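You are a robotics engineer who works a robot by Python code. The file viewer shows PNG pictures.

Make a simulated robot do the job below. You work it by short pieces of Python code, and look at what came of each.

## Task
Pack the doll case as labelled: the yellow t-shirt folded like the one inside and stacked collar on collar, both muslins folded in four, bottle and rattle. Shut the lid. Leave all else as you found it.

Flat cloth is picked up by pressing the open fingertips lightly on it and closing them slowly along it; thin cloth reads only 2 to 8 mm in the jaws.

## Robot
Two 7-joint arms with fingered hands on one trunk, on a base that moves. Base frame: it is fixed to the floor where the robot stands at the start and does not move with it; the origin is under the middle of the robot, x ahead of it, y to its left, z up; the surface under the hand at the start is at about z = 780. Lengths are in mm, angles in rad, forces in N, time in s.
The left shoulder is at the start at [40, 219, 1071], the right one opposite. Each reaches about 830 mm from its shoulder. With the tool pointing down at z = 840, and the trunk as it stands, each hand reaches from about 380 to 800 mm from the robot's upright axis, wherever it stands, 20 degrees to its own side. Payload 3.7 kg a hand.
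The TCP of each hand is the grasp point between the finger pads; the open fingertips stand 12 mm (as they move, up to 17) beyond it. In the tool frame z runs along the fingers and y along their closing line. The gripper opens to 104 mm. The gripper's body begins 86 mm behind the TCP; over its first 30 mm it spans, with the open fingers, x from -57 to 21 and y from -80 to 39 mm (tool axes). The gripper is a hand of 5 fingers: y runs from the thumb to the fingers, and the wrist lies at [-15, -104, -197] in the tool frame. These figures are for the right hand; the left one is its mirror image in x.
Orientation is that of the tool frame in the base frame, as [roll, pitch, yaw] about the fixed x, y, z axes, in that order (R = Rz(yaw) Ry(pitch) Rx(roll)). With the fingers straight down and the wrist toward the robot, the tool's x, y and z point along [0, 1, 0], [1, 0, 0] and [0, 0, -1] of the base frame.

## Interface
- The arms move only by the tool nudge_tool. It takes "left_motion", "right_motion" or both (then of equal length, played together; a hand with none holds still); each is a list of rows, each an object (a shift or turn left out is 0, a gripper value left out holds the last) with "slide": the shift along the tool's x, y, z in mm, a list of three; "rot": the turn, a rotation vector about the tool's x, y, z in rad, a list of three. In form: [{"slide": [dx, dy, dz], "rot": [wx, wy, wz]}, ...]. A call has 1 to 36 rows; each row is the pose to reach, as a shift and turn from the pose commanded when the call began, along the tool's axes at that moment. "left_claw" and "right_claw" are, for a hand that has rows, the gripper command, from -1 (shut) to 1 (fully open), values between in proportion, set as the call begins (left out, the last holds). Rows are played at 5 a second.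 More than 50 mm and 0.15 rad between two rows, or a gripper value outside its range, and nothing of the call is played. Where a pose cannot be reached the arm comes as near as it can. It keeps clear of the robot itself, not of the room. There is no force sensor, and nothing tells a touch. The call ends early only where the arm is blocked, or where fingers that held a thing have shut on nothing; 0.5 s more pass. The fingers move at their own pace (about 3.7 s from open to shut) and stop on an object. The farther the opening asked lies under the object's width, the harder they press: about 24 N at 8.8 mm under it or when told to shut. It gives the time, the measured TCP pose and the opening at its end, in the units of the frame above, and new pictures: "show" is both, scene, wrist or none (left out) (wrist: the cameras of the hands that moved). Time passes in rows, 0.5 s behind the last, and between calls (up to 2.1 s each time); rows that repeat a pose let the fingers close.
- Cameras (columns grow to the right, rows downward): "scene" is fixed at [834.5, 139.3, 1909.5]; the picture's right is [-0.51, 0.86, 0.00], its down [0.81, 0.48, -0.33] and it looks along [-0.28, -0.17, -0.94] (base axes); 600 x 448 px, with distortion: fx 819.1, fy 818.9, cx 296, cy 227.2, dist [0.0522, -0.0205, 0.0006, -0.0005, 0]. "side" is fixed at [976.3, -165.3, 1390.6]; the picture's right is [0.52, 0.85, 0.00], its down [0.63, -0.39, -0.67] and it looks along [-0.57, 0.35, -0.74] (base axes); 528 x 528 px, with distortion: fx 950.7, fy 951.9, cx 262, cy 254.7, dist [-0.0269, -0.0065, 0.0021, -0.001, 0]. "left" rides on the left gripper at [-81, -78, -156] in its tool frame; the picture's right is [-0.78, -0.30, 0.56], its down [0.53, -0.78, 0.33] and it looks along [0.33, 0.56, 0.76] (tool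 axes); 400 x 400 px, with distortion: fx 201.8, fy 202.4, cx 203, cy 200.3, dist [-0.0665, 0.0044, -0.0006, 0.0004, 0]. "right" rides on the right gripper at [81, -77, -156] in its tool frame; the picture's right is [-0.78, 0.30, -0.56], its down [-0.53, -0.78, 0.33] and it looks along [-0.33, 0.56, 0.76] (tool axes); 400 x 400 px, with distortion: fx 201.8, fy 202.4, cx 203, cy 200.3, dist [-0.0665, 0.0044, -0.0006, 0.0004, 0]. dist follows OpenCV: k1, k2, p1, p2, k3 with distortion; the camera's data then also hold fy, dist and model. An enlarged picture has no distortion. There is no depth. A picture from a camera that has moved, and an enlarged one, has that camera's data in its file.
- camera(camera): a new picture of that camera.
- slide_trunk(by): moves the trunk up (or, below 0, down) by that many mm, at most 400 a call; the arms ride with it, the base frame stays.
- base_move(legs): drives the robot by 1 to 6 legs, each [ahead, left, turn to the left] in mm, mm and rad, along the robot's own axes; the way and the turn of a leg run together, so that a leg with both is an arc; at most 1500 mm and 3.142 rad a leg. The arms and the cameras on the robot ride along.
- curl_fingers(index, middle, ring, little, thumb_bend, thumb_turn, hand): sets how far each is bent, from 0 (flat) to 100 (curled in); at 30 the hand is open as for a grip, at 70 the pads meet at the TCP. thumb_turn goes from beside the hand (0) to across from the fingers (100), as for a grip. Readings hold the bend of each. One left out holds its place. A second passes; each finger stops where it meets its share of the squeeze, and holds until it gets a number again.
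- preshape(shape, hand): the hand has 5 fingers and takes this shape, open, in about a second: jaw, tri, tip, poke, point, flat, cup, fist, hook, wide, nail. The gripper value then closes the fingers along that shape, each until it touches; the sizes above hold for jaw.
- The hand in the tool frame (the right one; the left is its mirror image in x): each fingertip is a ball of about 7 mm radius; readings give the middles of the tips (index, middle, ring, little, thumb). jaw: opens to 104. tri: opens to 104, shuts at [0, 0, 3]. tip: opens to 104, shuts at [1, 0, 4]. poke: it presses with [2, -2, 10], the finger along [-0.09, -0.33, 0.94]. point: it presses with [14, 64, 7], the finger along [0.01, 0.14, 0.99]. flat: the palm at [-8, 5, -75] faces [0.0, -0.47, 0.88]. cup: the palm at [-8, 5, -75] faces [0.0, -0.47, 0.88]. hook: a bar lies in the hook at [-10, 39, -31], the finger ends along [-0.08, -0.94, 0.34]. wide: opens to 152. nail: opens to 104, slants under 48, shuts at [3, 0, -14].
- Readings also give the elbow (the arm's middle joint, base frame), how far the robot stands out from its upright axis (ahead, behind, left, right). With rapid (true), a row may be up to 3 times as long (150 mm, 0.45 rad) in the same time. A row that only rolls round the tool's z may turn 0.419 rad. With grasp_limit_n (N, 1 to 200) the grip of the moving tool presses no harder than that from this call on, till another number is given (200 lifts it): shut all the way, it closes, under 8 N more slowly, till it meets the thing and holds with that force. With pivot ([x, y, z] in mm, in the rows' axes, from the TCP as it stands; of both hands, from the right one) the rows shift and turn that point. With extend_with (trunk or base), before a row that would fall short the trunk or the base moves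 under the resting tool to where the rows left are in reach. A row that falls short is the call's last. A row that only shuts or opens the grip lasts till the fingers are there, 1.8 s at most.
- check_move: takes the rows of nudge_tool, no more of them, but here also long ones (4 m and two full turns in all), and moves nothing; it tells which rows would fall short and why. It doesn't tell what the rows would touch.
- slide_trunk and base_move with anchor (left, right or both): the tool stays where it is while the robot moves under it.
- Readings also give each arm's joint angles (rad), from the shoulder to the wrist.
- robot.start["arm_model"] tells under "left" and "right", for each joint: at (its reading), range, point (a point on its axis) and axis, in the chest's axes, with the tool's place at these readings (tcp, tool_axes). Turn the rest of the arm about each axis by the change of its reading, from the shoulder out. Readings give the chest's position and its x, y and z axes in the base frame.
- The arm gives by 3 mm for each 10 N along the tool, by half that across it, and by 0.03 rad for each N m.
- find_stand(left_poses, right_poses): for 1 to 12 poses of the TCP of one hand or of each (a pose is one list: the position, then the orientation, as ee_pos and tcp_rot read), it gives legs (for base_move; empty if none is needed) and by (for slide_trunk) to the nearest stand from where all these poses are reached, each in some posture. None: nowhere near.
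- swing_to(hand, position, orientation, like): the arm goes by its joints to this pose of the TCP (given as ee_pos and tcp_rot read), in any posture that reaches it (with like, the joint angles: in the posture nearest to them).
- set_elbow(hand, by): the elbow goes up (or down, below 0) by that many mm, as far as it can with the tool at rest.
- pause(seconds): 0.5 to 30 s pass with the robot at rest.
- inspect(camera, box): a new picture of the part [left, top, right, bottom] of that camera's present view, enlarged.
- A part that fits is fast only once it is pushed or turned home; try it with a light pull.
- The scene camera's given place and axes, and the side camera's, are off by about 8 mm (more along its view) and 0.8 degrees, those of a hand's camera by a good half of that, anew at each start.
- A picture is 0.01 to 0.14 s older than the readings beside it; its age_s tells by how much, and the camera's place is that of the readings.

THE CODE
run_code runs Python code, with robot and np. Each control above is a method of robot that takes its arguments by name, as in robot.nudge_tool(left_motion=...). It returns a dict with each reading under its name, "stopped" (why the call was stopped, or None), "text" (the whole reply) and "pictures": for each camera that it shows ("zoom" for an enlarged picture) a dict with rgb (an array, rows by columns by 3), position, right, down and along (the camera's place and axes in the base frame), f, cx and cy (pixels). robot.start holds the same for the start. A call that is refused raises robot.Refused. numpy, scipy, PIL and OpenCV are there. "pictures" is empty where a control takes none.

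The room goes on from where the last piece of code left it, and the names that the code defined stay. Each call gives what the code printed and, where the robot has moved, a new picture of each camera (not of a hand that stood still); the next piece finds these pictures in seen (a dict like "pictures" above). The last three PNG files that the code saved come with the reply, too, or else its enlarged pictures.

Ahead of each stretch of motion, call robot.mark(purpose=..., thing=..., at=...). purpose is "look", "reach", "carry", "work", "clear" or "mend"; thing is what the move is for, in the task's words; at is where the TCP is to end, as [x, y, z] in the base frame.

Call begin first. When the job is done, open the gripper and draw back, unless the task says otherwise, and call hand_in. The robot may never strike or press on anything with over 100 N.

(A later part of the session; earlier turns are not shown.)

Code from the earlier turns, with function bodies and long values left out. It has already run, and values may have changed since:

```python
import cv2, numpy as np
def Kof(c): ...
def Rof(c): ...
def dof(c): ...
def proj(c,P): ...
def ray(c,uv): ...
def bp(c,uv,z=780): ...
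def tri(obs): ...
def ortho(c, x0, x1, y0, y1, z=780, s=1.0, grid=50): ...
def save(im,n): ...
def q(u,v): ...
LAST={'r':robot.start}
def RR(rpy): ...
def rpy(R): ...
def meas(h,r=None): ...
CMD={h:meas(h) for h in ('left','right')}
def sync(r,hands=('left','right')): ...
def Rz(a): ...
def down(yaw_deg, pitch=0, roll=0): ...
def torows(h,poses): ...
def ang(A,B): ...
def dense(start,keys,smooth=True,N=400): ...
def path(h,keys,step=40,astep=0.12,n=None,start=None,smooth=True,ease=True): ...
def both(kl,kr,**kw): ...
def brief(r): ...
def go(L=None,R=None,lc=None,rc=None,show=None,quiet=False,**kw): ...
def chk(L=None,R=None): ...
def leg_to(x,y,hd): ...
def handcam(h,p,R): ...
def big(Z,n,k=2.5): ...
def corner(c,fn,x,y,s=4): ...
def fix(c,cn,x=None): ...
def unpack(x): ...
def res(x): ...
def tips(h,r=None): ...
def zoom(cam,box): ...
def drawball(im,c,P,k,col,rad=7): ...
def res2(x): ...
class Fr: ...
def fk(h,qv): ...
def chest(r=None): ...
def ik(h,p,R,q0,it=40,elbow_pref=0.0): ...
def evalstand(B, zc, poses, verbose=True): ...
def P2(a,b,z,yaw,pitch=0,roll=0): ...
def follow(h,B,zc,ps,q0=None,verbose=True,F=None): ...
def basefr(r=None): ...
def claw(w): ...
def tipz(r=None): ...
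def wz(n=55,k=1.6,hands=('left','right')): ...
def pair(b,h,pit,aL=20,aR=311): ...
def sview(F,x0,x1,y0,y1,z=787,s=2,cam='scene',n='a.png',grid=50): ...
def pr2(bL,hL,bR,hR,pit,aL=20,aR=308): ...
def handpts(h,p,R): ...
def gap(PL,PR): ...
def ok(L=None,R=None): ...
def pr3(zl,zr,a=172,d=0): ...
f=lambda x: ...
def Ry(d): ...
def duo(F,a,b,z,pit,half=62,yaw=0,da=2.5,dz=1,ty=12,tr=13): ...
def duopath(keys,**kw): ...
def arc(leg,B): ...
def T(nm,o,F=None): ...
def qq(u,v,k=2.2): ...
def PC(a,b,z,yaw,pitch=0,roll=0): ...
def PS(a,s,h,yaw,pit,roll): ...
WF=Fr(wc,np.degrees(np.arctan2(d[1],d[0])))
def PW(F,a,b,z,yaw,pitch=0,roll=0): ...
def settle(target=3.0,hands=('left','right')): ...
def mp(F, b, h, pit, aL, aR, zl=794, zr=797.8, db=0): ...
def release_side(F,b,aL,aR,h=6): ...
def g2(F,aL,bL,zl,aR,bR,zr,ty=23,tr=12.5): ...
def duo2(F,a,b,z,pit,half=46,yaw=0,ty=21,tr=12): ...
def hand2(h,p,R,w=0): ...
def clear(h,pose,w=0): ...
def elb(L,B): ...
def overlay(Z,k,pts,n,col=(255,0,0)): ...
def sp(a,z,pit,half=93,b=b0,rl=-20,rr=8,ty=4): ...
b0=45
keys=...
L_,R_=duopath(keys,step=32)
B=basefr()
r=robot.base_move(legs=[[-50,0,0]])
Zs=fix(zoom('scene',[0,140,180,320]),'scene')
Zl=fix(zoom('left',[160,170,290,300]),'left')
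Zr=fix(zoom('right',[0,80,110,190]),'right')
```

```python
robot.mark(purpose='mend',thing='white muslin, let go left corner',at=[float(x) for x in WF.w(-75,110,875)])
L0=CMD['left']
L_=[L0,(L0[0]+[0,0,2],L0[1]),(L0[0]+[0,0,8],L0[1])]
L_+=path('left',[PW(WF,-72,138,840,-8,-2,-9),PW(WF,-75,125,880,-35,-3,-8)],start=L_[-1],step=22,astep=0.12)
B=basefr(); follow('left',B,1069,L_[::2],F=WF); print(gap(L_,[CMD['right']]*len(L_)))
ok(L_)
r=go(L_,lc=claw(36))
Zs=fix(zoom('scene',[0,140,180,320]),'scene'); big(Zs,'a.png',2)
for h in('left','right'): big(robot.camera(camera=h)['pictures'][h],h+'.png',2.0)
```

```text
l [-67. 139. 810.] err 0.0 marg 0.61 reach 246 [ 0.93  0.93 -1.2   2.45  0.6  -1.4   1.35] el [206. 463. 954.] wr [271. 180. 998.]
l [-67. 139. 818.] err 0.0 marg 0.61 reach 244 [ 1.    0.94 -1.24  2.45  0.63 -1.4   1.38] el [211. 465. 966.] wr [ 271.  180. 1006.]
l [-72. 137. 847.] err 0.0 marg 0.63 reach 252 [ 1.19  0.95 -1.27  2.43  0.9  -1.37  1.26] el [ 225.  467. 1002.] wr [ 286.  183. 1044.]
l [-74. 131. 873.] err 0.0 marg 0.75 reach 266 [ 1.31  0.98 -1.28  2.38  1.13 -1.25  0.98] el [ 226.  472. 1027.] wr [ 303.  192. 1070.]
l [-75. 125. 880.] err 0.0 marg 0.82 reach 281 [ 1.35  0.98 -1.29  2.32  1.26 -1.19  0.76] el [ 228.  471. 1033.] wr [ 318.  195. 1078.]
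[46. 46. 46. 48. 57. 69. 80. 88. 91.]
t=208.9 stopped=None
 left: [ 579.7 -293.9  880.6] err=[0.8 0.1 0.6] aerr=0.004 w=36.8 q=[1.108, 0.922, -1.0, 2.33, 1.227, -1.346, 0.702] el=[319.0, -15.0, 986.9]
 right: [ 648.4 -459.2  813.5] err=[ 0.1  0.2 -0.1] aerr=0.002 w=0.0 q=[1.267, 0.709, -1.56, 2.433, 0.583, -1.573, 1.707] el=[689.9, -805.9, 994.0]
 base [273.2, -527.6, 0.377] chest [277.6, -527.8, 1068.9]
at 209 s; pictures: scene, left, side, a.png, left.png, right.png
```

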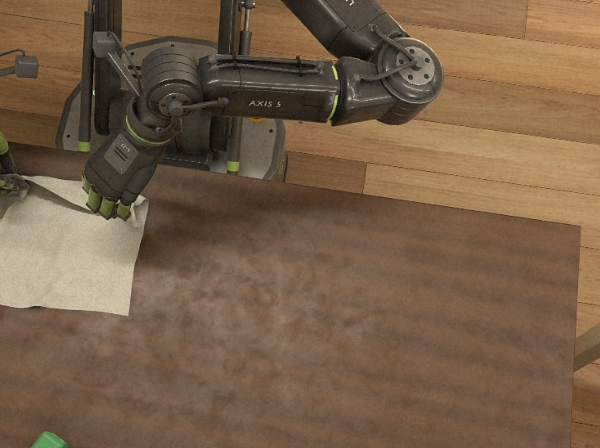

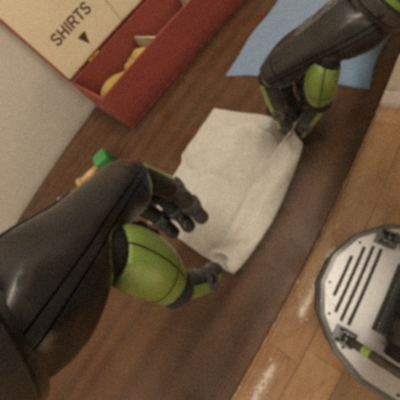

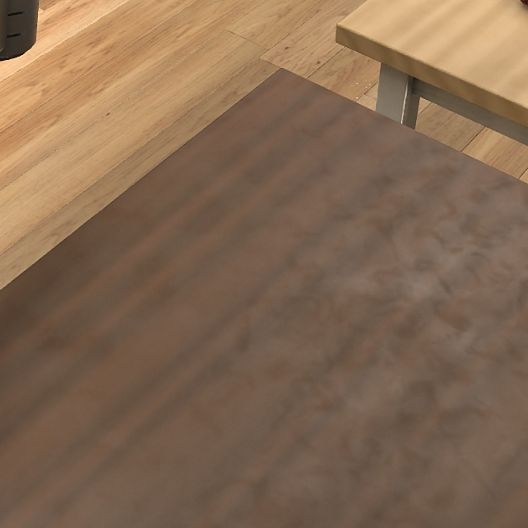

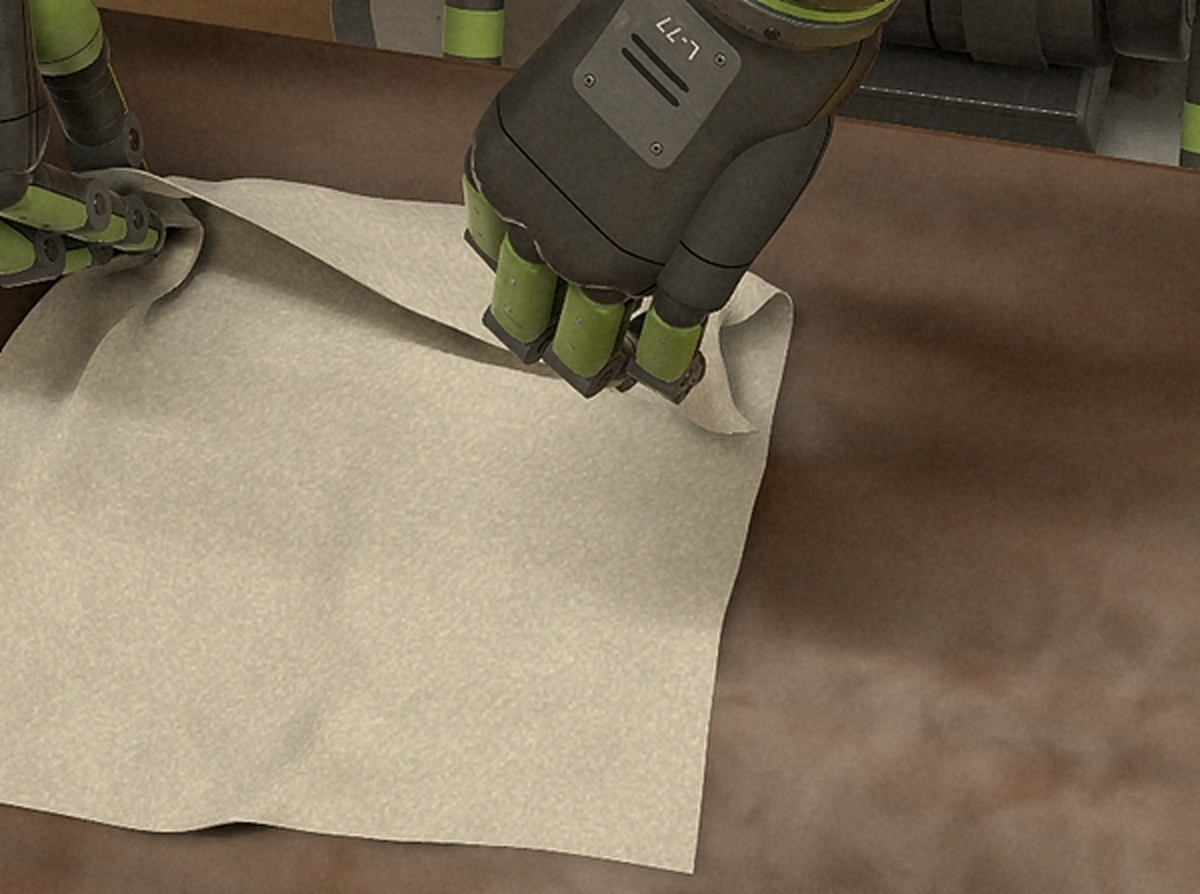

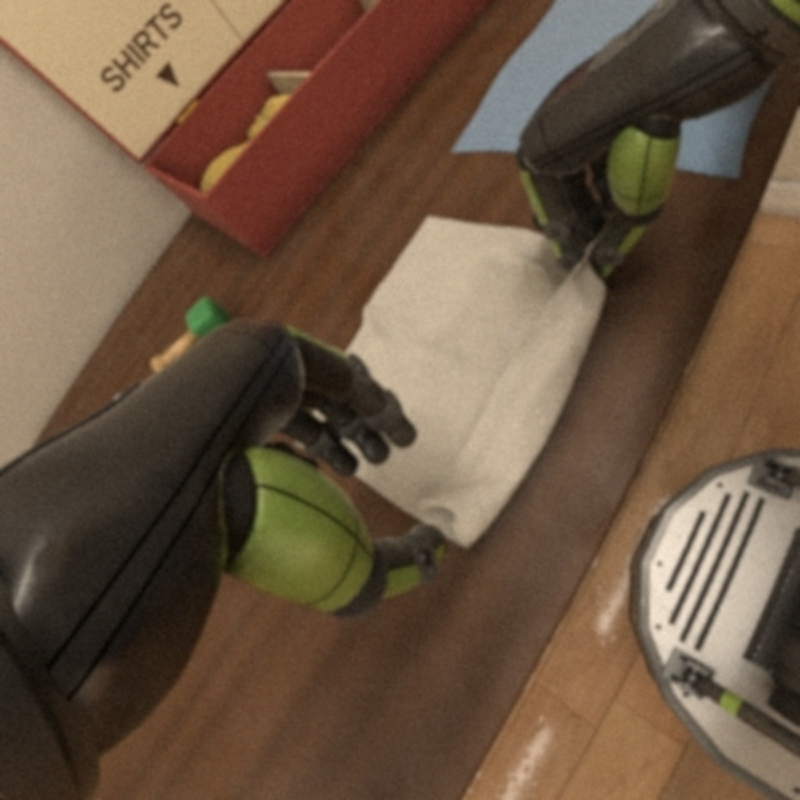

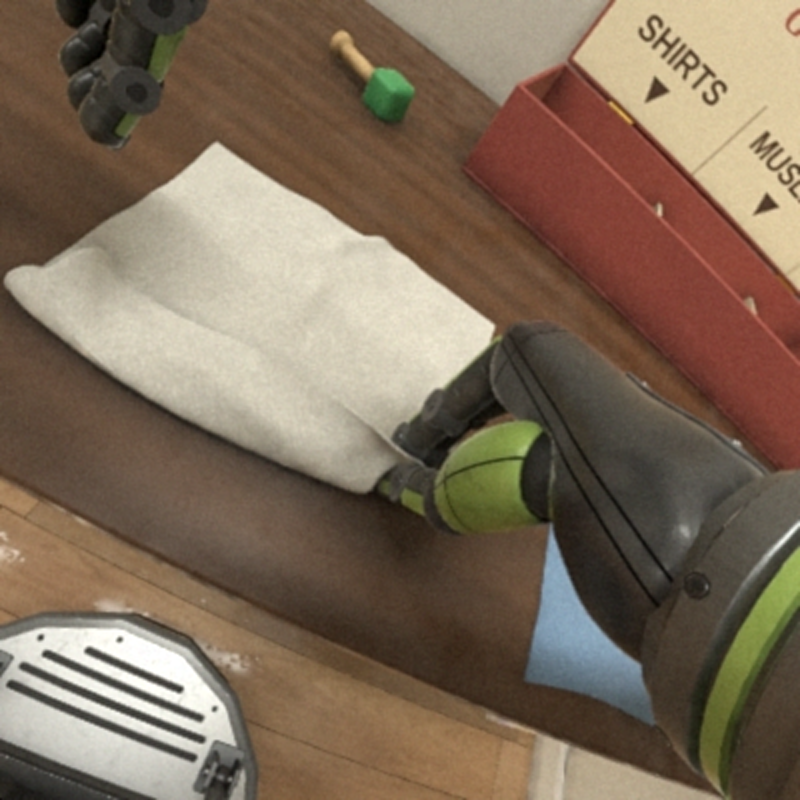

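```python
robot.mark(purpose='mend',thing='white muslin, smooth out',at=[float(x) for x in WF.w(80,62,792)])
L_=path('left',[PW(WF,-10,80,850,-35,0,-3),PW(WF,22,60,812,-35,1,0),PW(WF,24,60,792,-35,1,0)],step=32)
print(gap(L_,[CMD['right']]*len(L_)))
ok(L_)
r=go(L_,quiet=True); tipz(); print(settle())
```

```text
[82. 62. 45. 32. 26. 29. 33.]
  left tips z-7 [782.9 783.5 787.5 798.9 783.5] bend [56.0, 56.0, 56.0, 56.0, 55.0, 100.0] tool [[-6.2, 25.3, 4.4], [11.0, 24.4, 3.7], [-0.6, -26.6, 3.0]]
  right tips z-7 [803.4 800.5 803.1 812.5 803.4] bend [67.0, 71.0, 72.0, 72.0, 70.0, 100.0] tool [[5.9, 5.2, 4.5], [-7.1, 0.9, 5.4], [1.2, -4.3, 3.4]]
left give 1.9
right give 0.2
{'left': (array([ 693.83085343, -322.58653767,  790.9       ]), array([[ 2.70249299e-01,  9.62643743e-01,  1.68030090e-02],
       [ 9.62790380e-01, -2.70208139e-01, -4.71650061e-03],
       [ 1.73472348e-18,  1.74524064e-02, -9.99847695e-01]])), 'right': (array([ 648.3, -459.4,  810.8]), array([[-0.401464  ,  0.91570197, -0.01779233],
       [ 0.90578387,  0.39984162,  0.1402935 ],
       [ 0.13558114,  0.04020679, -0.98995008]]))}
at 211 s; pictures: scene, left, side
```

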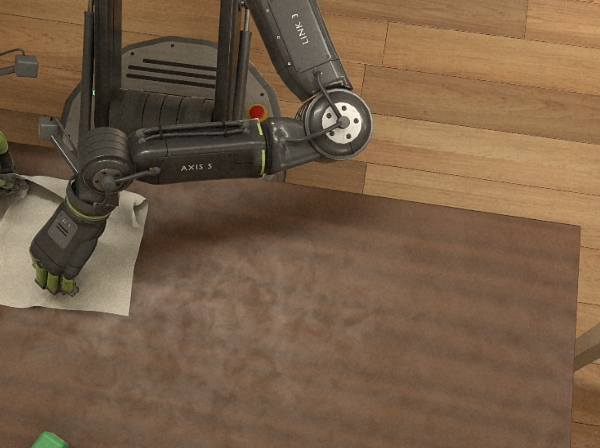

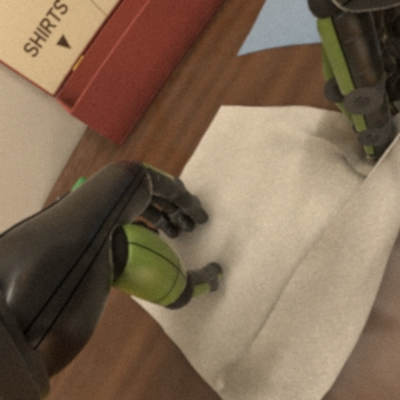

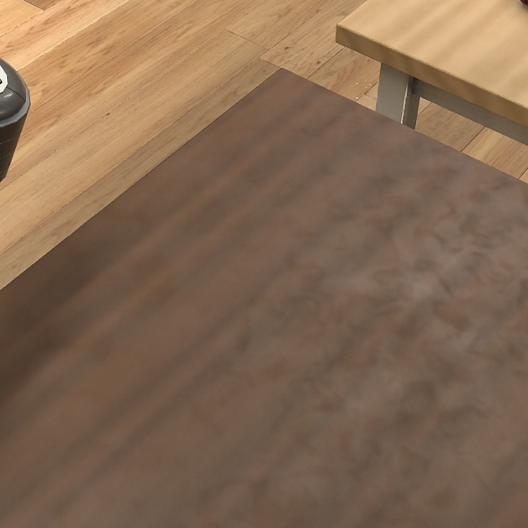

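```python
Rr=CMD['right'][1]
Rr2=WF.R@Ry(-5)@WF.R.T@Rr
L_,R_=both([PW(WF,80,63,792,-35,1,0)],[(WF.w(-62,-58,804),Rr2)],step=14)
B=basefr(); follow('right',B,1069,R_[-1:],F=WF)
ok(L_,R_)
r=go(L_,R_)
Zs=fix(zoom('scene',[0,140,220,360]),'scene'); big(Zs,'a.png',2)
for h in('left','right'): big(robot.camera(camera=h)['pictures'][h],h+'.png',2.0)
```

```text
r [-62. -58. 804.] err 0.0 marg 0.42 reach 245 [ 1.16  0.73 -1.56  2.45  0.4  -1.58  1.67] el [ 268. -416.  972.] wr [ 246. -124.  983.]
t=212.8 stopped=None
 left: [ 745.9 -301.9  793.6] err=[ 0.2 -0.7  1.6] aerr=0.005 w=36.5 q=[1.096, 0.532, -1.194, 1.742, 0.897, -1.154, 0.482] el=[416.1, -81.0, 946.0]
 right: [ 652.1 -462.1  803.9] err=[ 0.4  0.3 -0.1] aerr=0.005 w=0.0 q=[1.223, 0.719, -1.618, 2.457, 0.407, -1.581, 1.726] el=[686.1, -810.9, 982.0]
 base [273.2, -527.6, 0.377] chest [277.7, -528.6, 1068.4]
at 213 s; pictures: scene, right, left, side, a.png, left.png, right.png
```

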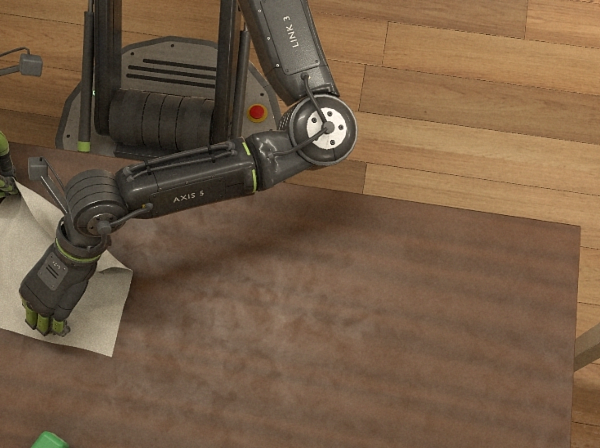

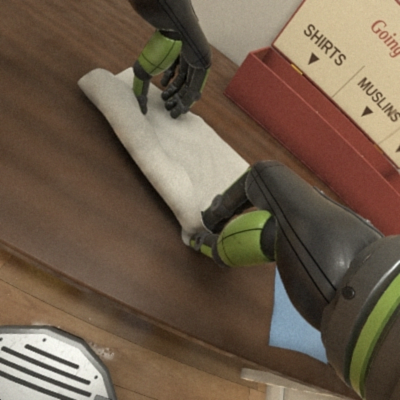

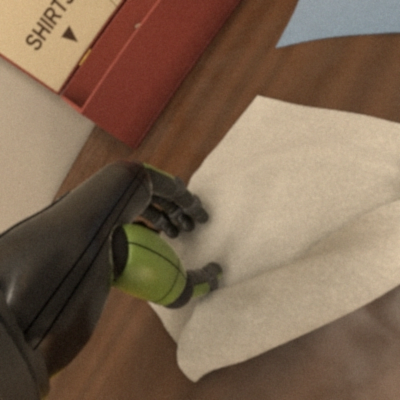

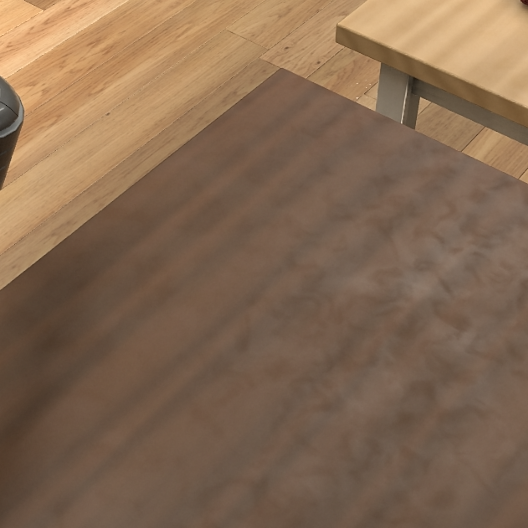

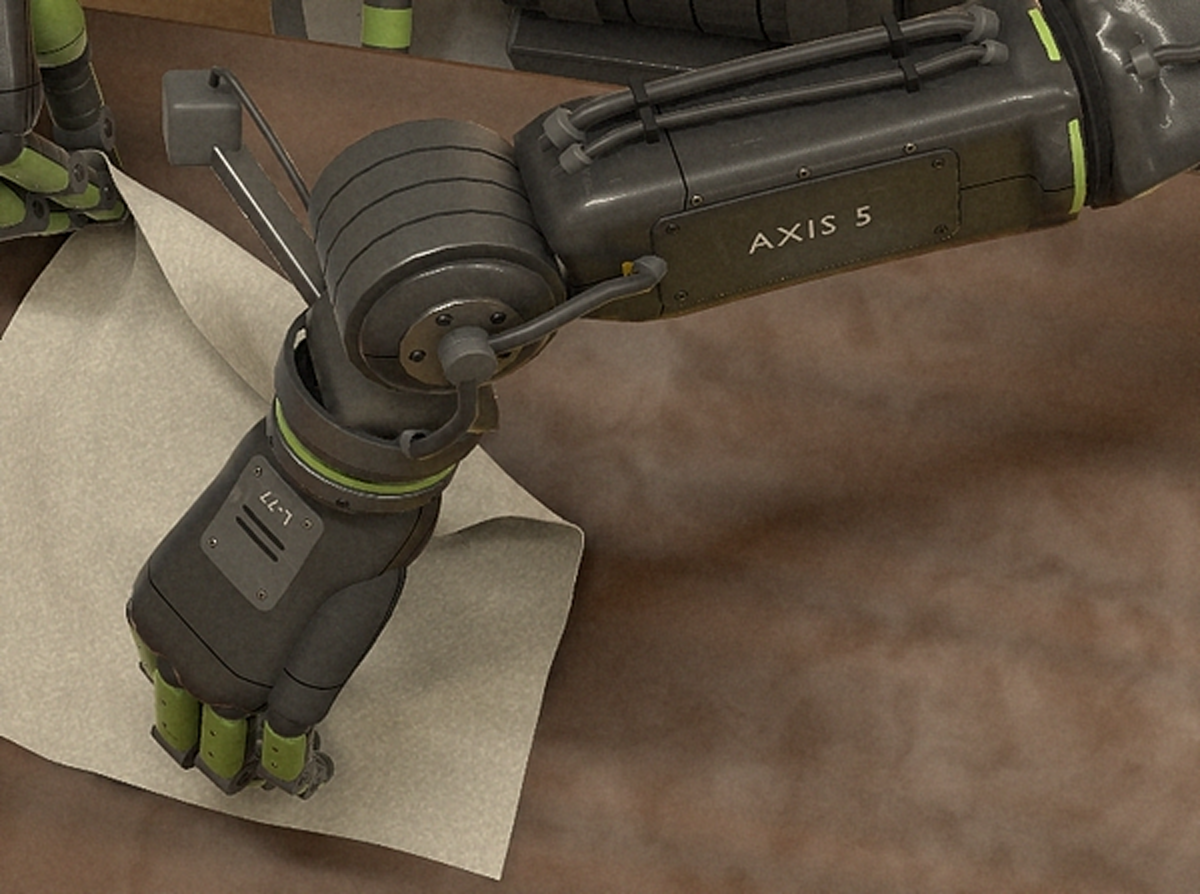

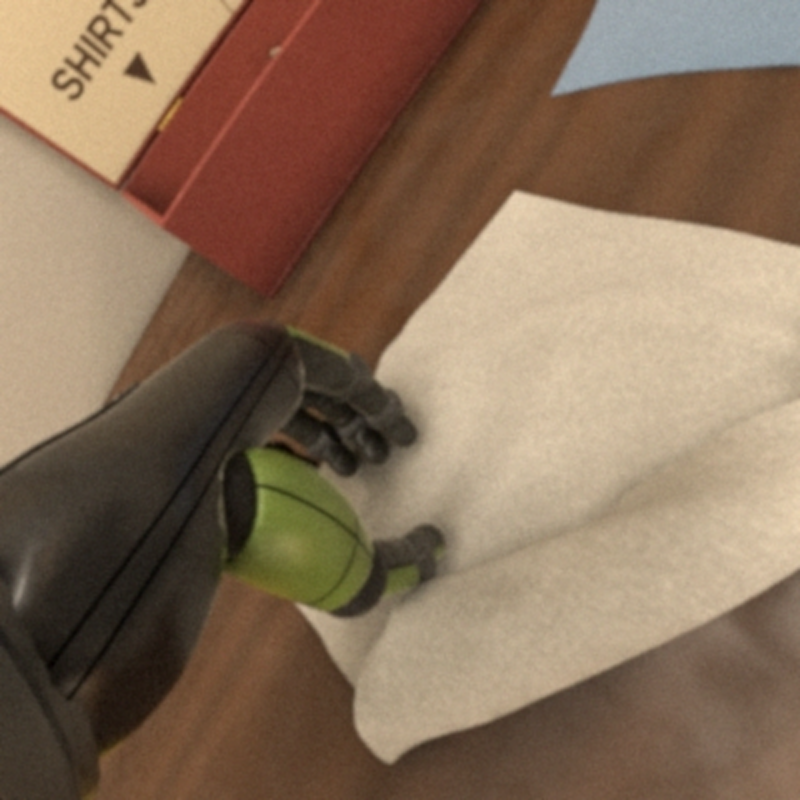

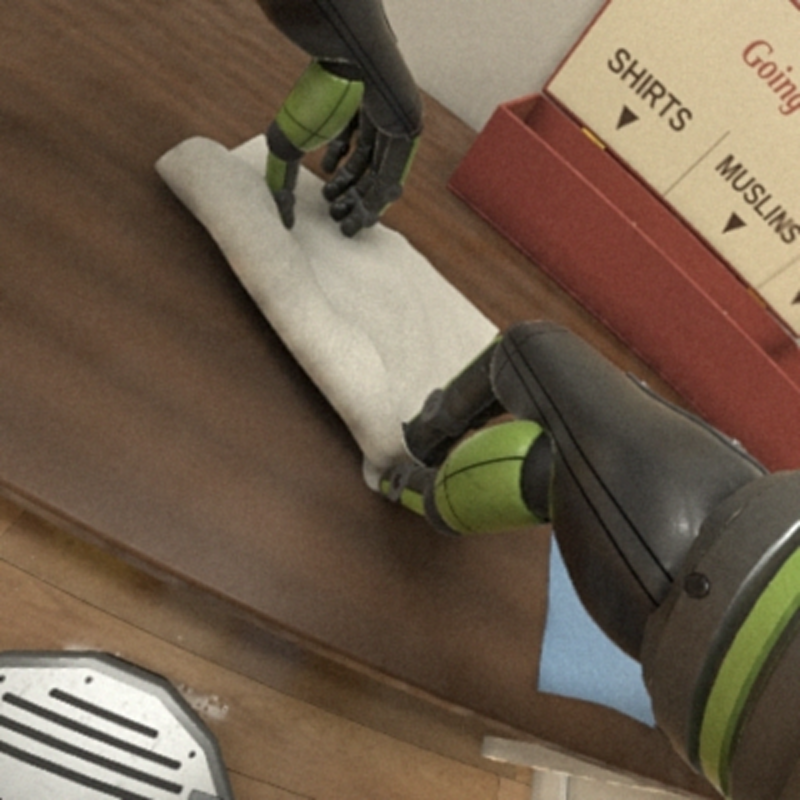

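```python
cl=fix(robot.camera(camera='left')['pictures']['left'],'left')
save(ortho(WF.cam(cl),-120,220,-130,200,z=789,s=2.6,grid=50),'a.png')
Zl=fix(zoom('left',[140,230,310,400]),'left'); big(Zl,'b.png',2.2)
Zr=fix(zoom('right',[60,40,220,200]),'right'); big(Zr,'c.png',2.2)
print([WF.l(t).round(0) for t in tips('left')])
```

```text
[array([ 97.,  43., 790.]), array([106.,  57., 790.]), array([117.,  71., 794.]), array([126.,  82., 806.]), array([ 58.,  77., 790.])]
at 213 s; pictures: a.png, b.png, c.png
```

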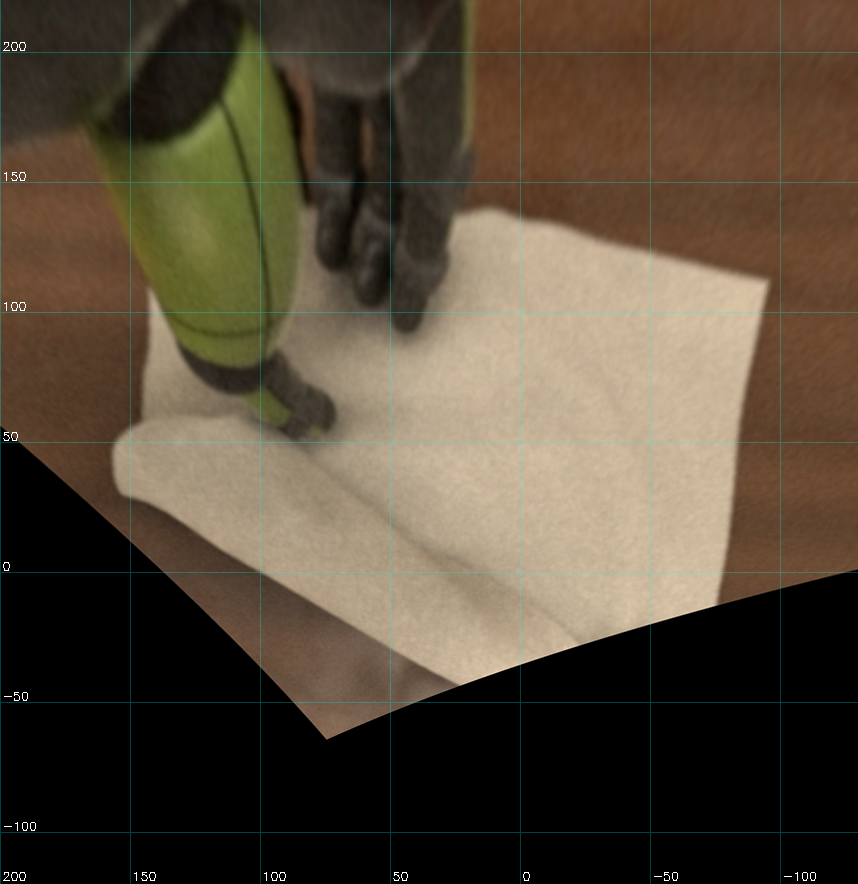

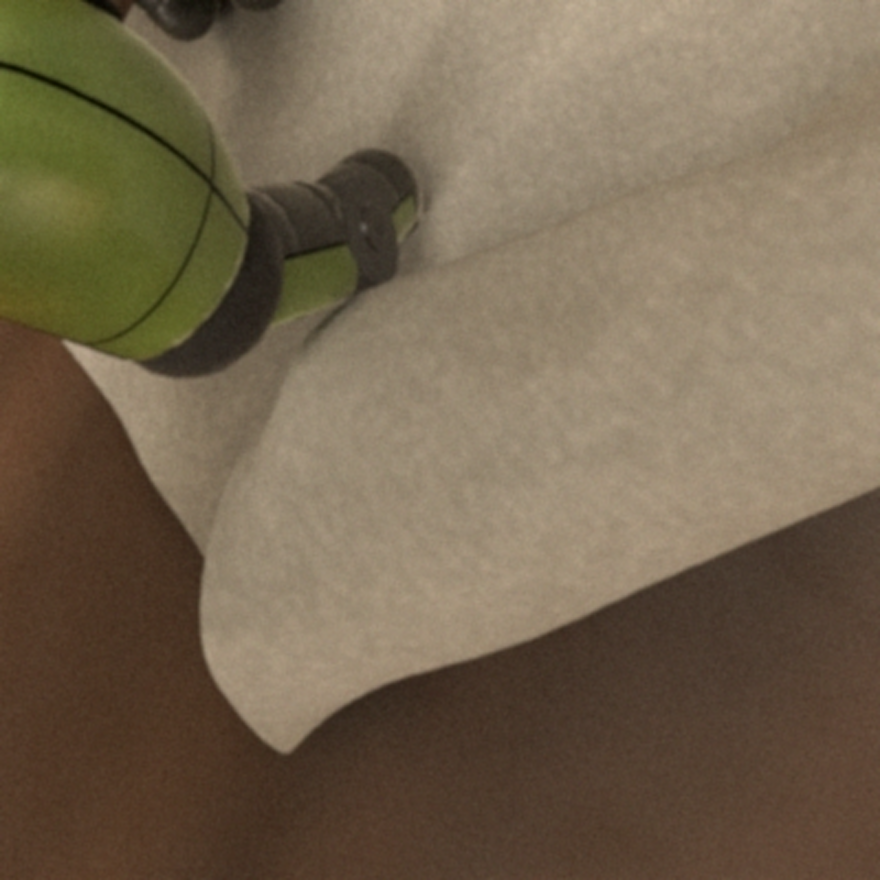

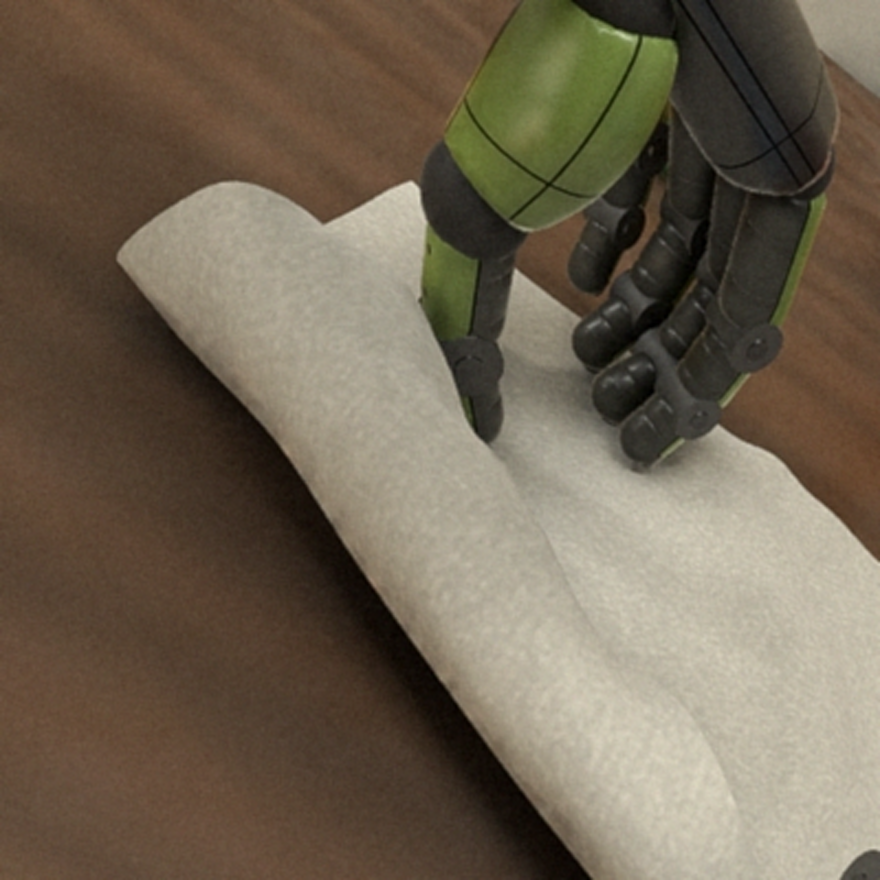

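```python
n=13; yv=np.array([np.cos(np.radians(-35)),np.sin(np.radians(-35))])
L_=[]
for i in range(1,n+1):
    t=min(1,i/12); d=33.5*t; pit=1-3.2*min(1,i/2); yf=25+d
    z=792-(yf*np.sin(np.radians(pit))-0.44)-0.6-0.8*t
    L_.append(PW(WF,80-d*yv[0],63-d*yv[1],z,-35,pit,0))
print([round(p[0][2],1) for p in L_])
r=go(L_,lc=1.0); tipz()
Zs=fix(zoom('scene',[0,140,220,360]),'scene'); big(Zs,'a.png',2)
for h in('left','right'): big(robot.camera(camera=h)['pictures'][h],h+'.png',2.0)
```

```text
[np.float64(792.1), np.float64(792.9), np.float64(792.9), np.float64(793.0), np.float64(793.0), np.float64(793.0), np.float64(793.1), np.float64(793.1), np.float64(793.2), np.float64(793.2), np.float64(793.2), np.float64(793.3), np.float64(793.3)]
t=215.9 stopped=None
 left: [ 714.6 -292.9  795.6] err=[ 1.2 -0.7  2.3] aerr=0.011 w=97.9 q=[1.098, 0.607, -1.206, 1.848, 0.923, -1.199, 0.517] el=[399.0, -66.1, 952.2]
 right: [ 652.  -462.   803.9] err=[ 0.3  0.4 -0.1] aerr=0.005 w=0.0 q=[1.223, 0.719, -1.62, 2.457, 0.403, -1.581, 1.726] el=[685.9, -810.9, 983.2]
 base [273.2, -527.6, 0.377] chest [277.9, -528.3, 1069.0]
  left tips z-7 [783.7 783.2 787.  805.6 789.6] bend [30.0, 31.0, 30.0, 31.0, 34.0, 97.0] tool [[-6.5, 59.0, 3.3], [11.2, 58.3, 3.8], [-0.5, -60.1, 0.7]]
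  right tips z-7 [793.9 790.8 793.1 802.9 793.2] bend [67.0, 71.0, 72.0, 72.0, 70.0, 100.0] tool [[5.9, 5.2, 4.5], [-7.1, 0.9, 5.4], [1.2, -4.3, 3.4]]
at 217 s; pictures: scene, left, side, a.png, left.png, right.png
```

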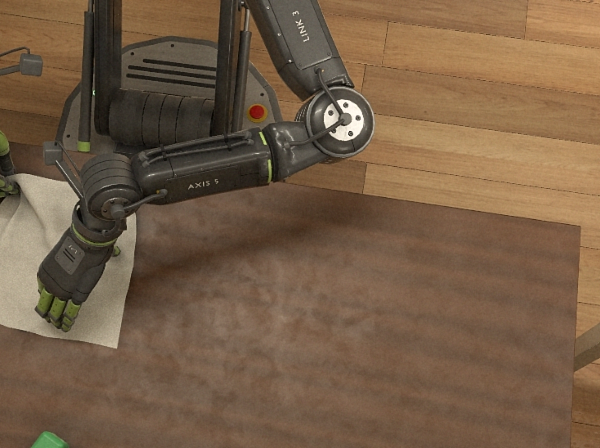

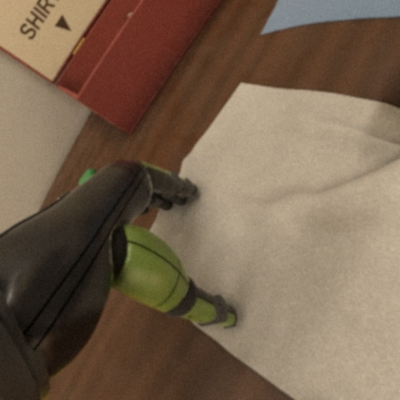

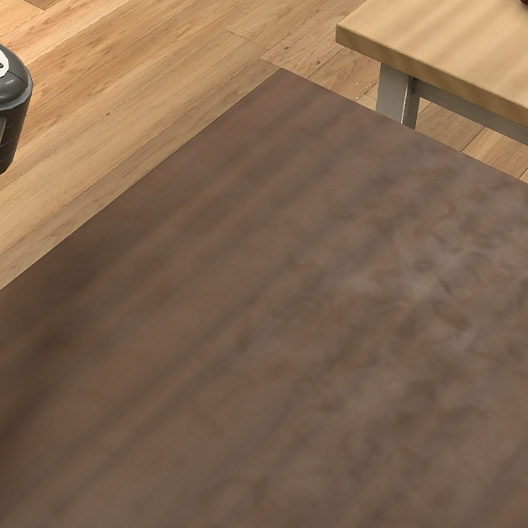

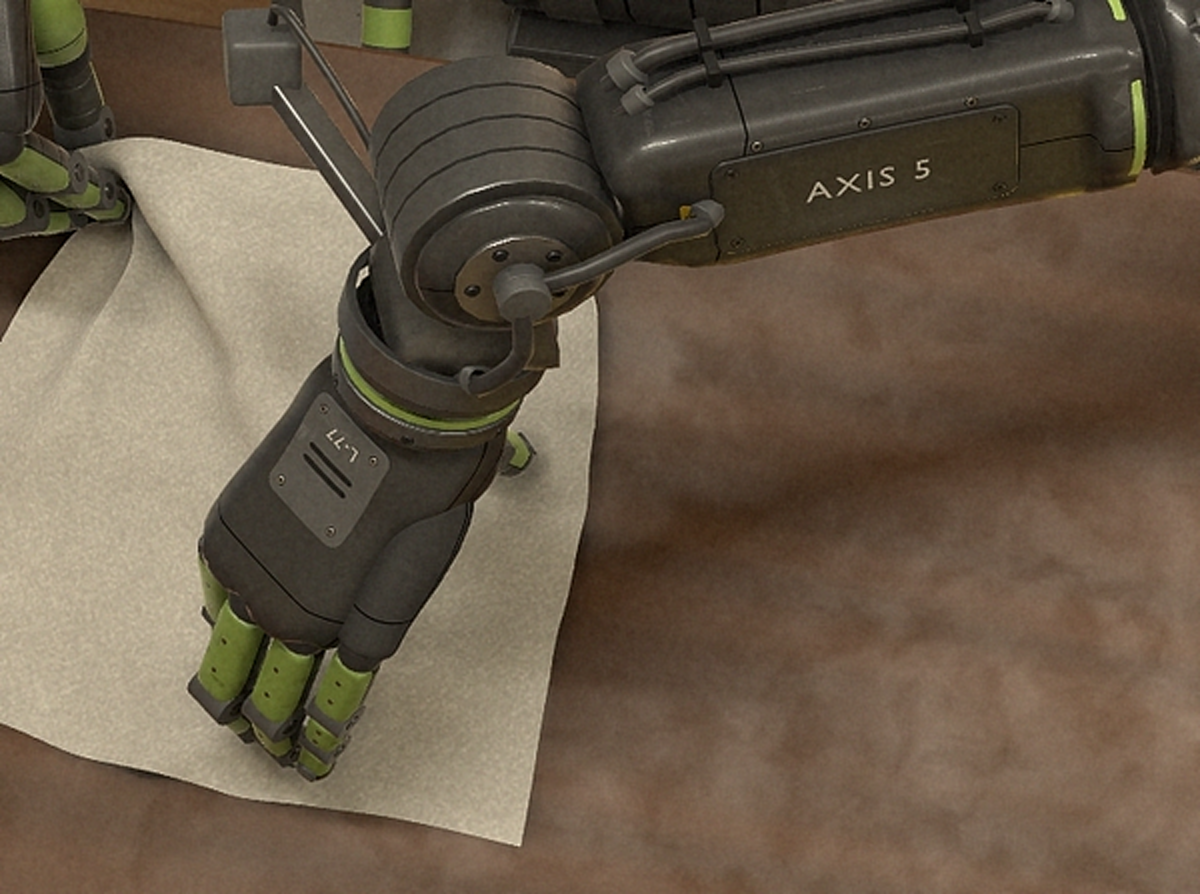

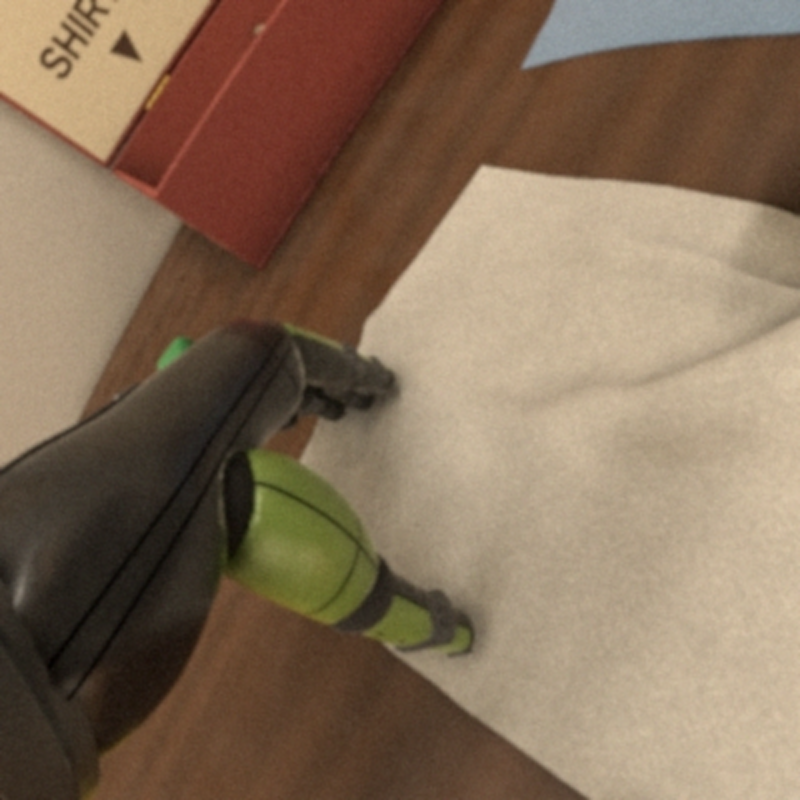

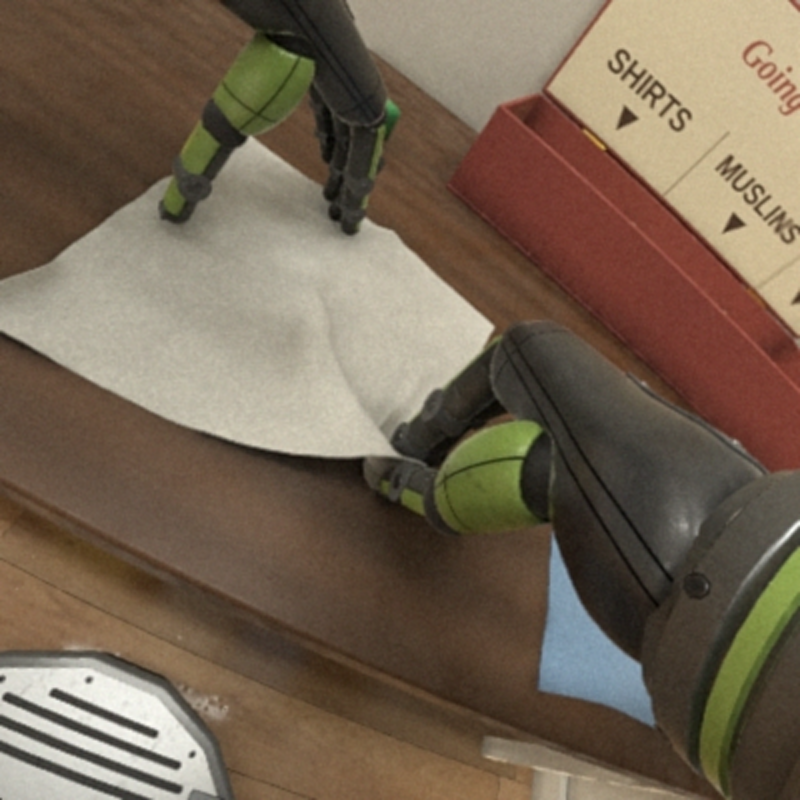

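```python
robot.mark(purpose='mend',thing='white muslin, regrip for first fold',at=[float(x) for x in WF.w(-83,28,840)])
R0=CMD['right']; L0=CMD['left']
off=lambda P,a,b,z:(P[0]+WF.R@np.array([a,b,z]),P[1])
R_=[off(R0,0,-1,1),off(R0,-2,-5,3),off(R0,-4,-12,8),off(R0,-4,-20,20),off(R0,0,-28,38)]
r=go(R=R_,rc=claw(44),quiet=True)
m=mp(WF,26,48,0,-83,126)
L_,R_=both([PW(WF,45,92,830,-40,-1,0),PW(WF,-25,90,850,-62,0,0),m[0]],[PW(WF,10,-95,865,25,3,6),PW(WF,105,-50,865,60,0,2),m[1]],step=36,astep=0.13)
print(len(L_),gap(L_,R_)); B=basefr(); follow('right',B,1069,R_[-1:],F=WF)
ok(L_,R_)
r=go(L_,R_,lc=claw(44))
cl=fix(robot.camera(camera='left')['pictures']['left'],'left'); cr=fix(robot.camera(camera='right')['pictures']['right'],'right')
save(ortho(WF.cam(cl),-150,200,-150,200,z=785,s=2.4,grid=50),'a.png'); save(ortho(WF.cam(cr),-150,200,-150,200,z=785,s=2.4,grid=50),'b.png')
sview(WF,-150,200,-150,200,z=785,s=2.4,n='c.png');
```

```text
13 [100. 102. 114. 117. 116. 121. 118. 111. 104. 103. 108. 101.  99.]
r [126.  26. 846.] err 0.0 marg 0.67 reach 549 [ 1.36  0.27 -1.24  1.04  1.74 -1.26 -0.86] el [ 344. -285. 1012.] wr [ 575. -107. 1043.]
t=222.2 stopped=None
 left: [ 604.  -390.3  842.1] err=[-0.1 -0.2  0.1] aerr=0.002 w=44.5 q=[1.147, 0.599, -1.173, 2.054, 1.484, -1.23, -0.265] el=[407.1, -66.1, 963.0]
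 right: [ 797.  -312.4  825.8] err=[ -4.3   8.5 -20. ] aerr=0.005 w=43.8 q=[1.417, 0.269, -1.424, 1.045, 1.869, -1.138, -0.873] el=[705.0, -664.9, 1024.0]
 base [273.2, -527.6, 0.377] chest [278.7, -527.4, 1068.1]
at 222 s; pictures: scene, right, left, side, a.png, b.png, c.png
```

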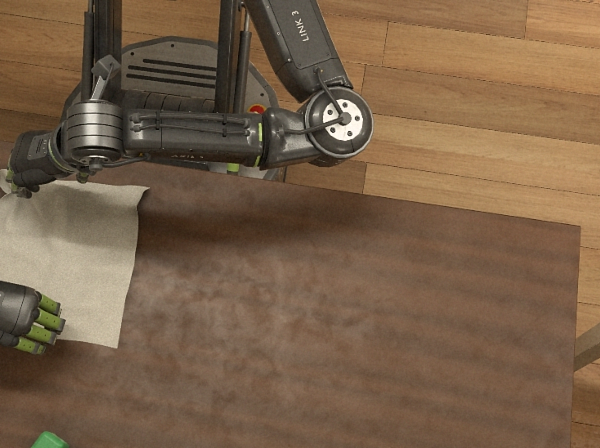

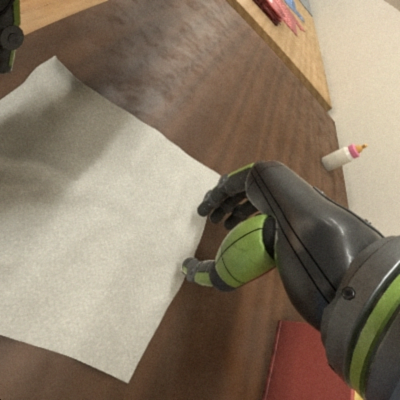

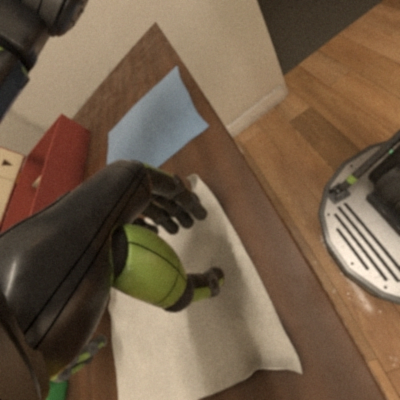

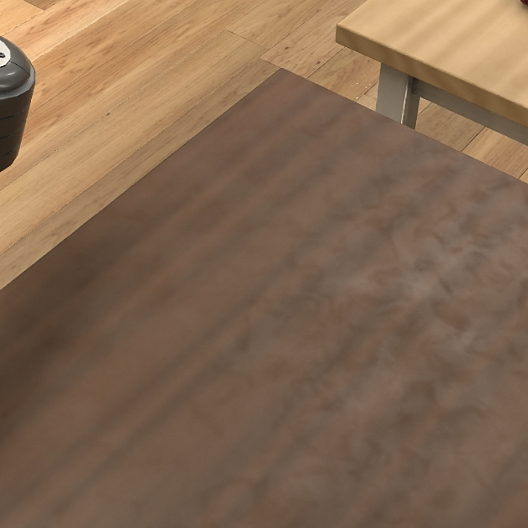

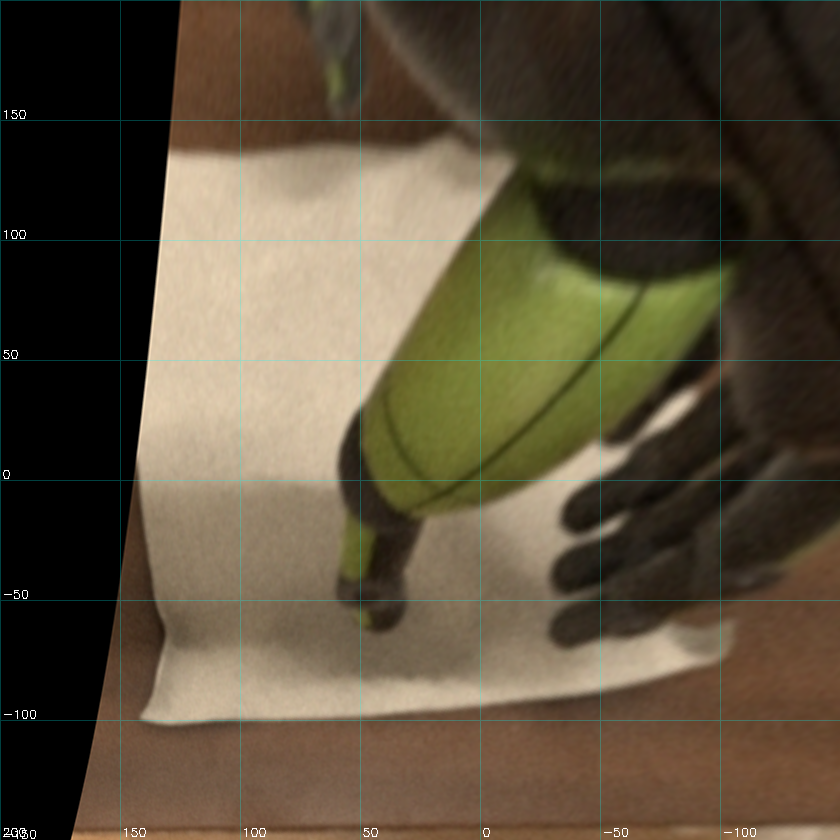

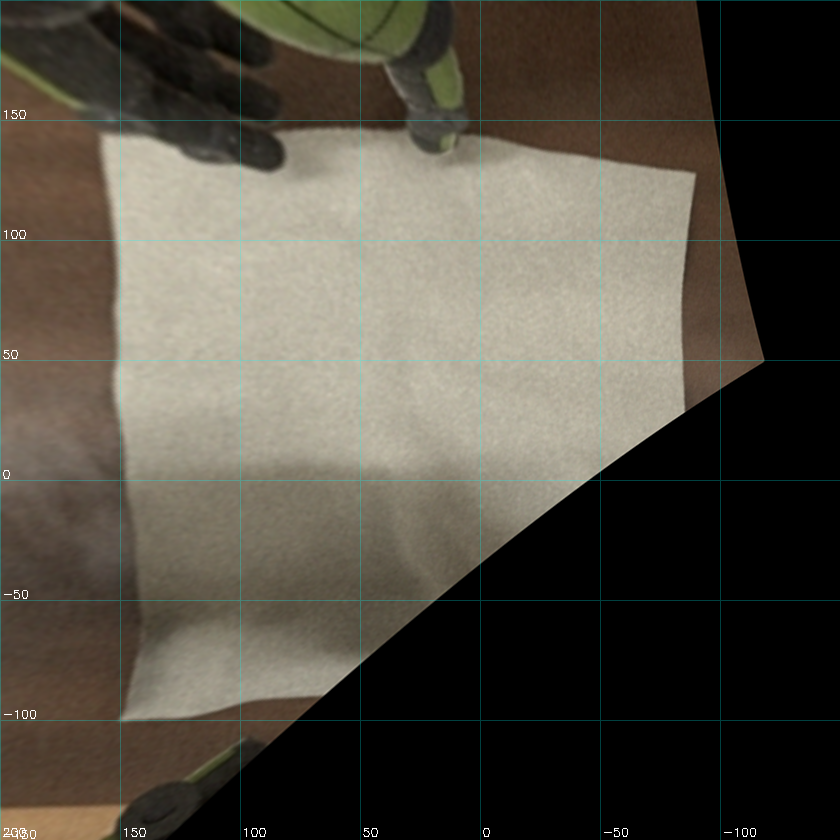

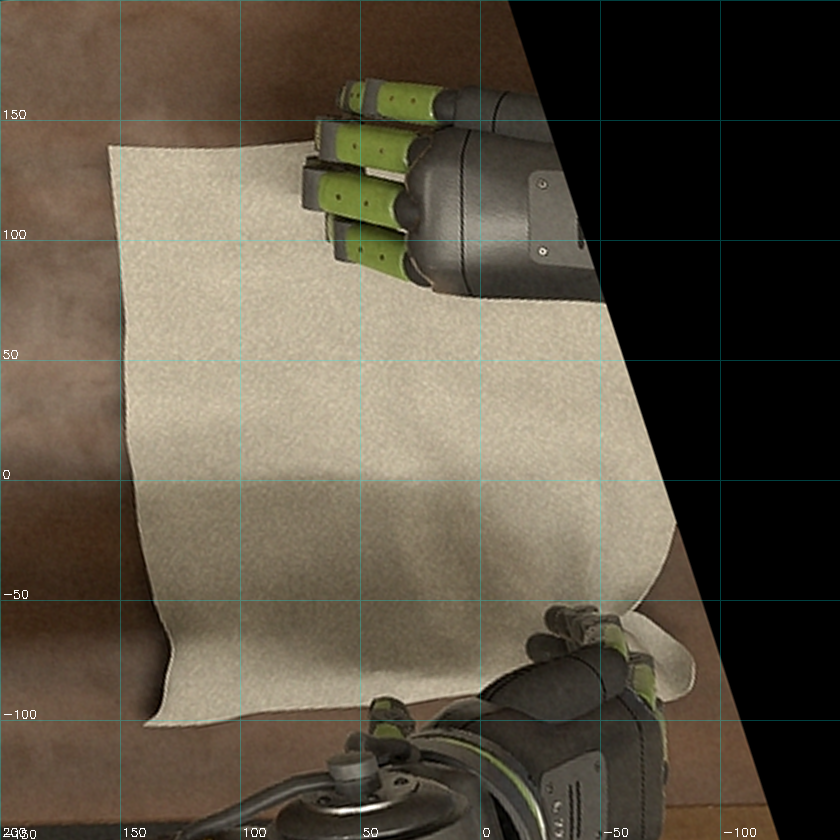

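```python
print(LAST['r']['text'][:600])
CMD['right']=(meas('right')[0],CMD['right'][1])
_go=go
def go(L=None,R=None,lc=None,rc=None,show=None,quiet=False,**kw):
    r=_go(L,R,lc,rc,show,quiet,**kw)
    if 'short' in r['text'].split('\n')[0] or 'fell short' in r['text'] or 'falls short' in r['text']: print('SHORT?',r['text'][:500])
    for h,P in(('left',L),('right',R)):
        if P and np.linalg.norm(meas(h)[0]-CMD[h][0])>6: print('OFF',h,(meas(h)[0]-CMD[h][0]).round(1), r['text'][:300])
    return r
cl=fix(robot.camera(camera='left')['pictures']['left'],'left')
u=proj(cl,WF.w(-75,-75,790))[0]; Zl=fix(zoom('left',[u[0]-35,u[1]-35,u[0]+35,u[1]+35]),'left'); big(Zl,'a.png',2)
Zs=fix(zoom('scene',[0,140,90,230]),'scene'); big(Zs,'b.png',1.6)
```

```text
clock: 222.2
left_ee_pos: [604.0, -390.3, 842.1]
left_tcp_rot: [3.142, -0.002, 0.337]
left_grip_width: 44.5
left_shape: jaw
left_bend: [53.0, 53.0, 53.0, 53.0, 52.0, 100.0]
left_fingertips: [[-5.4, 29.2, 4.7], [11.4, 29.1, 3.5], [26.9, 30.3, 0.0], [43.3, 32.4, -13.3], [-0.4, -29.2, 3.2]]
left_joint angles: [1.147, 0.599, -1.173, 2.054, 1.484, -1.23, -0.265]
left_elbow: [407.1, -66.1, 963.0]
right_ee_pos: [797.0, -312.4, 825.8]
right_tcp_rot: [3.142, -0.004, -2.801]
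right_grip_width: 43.8
right_shape: jaw
right_bend: [53.0, 53.0, 53.0, 53.0, 53.0, 100.0]
right_fingertips: [[5.6, 29.3, 3.8], [-1
at 222 s; pictures: a.png, b.png
```

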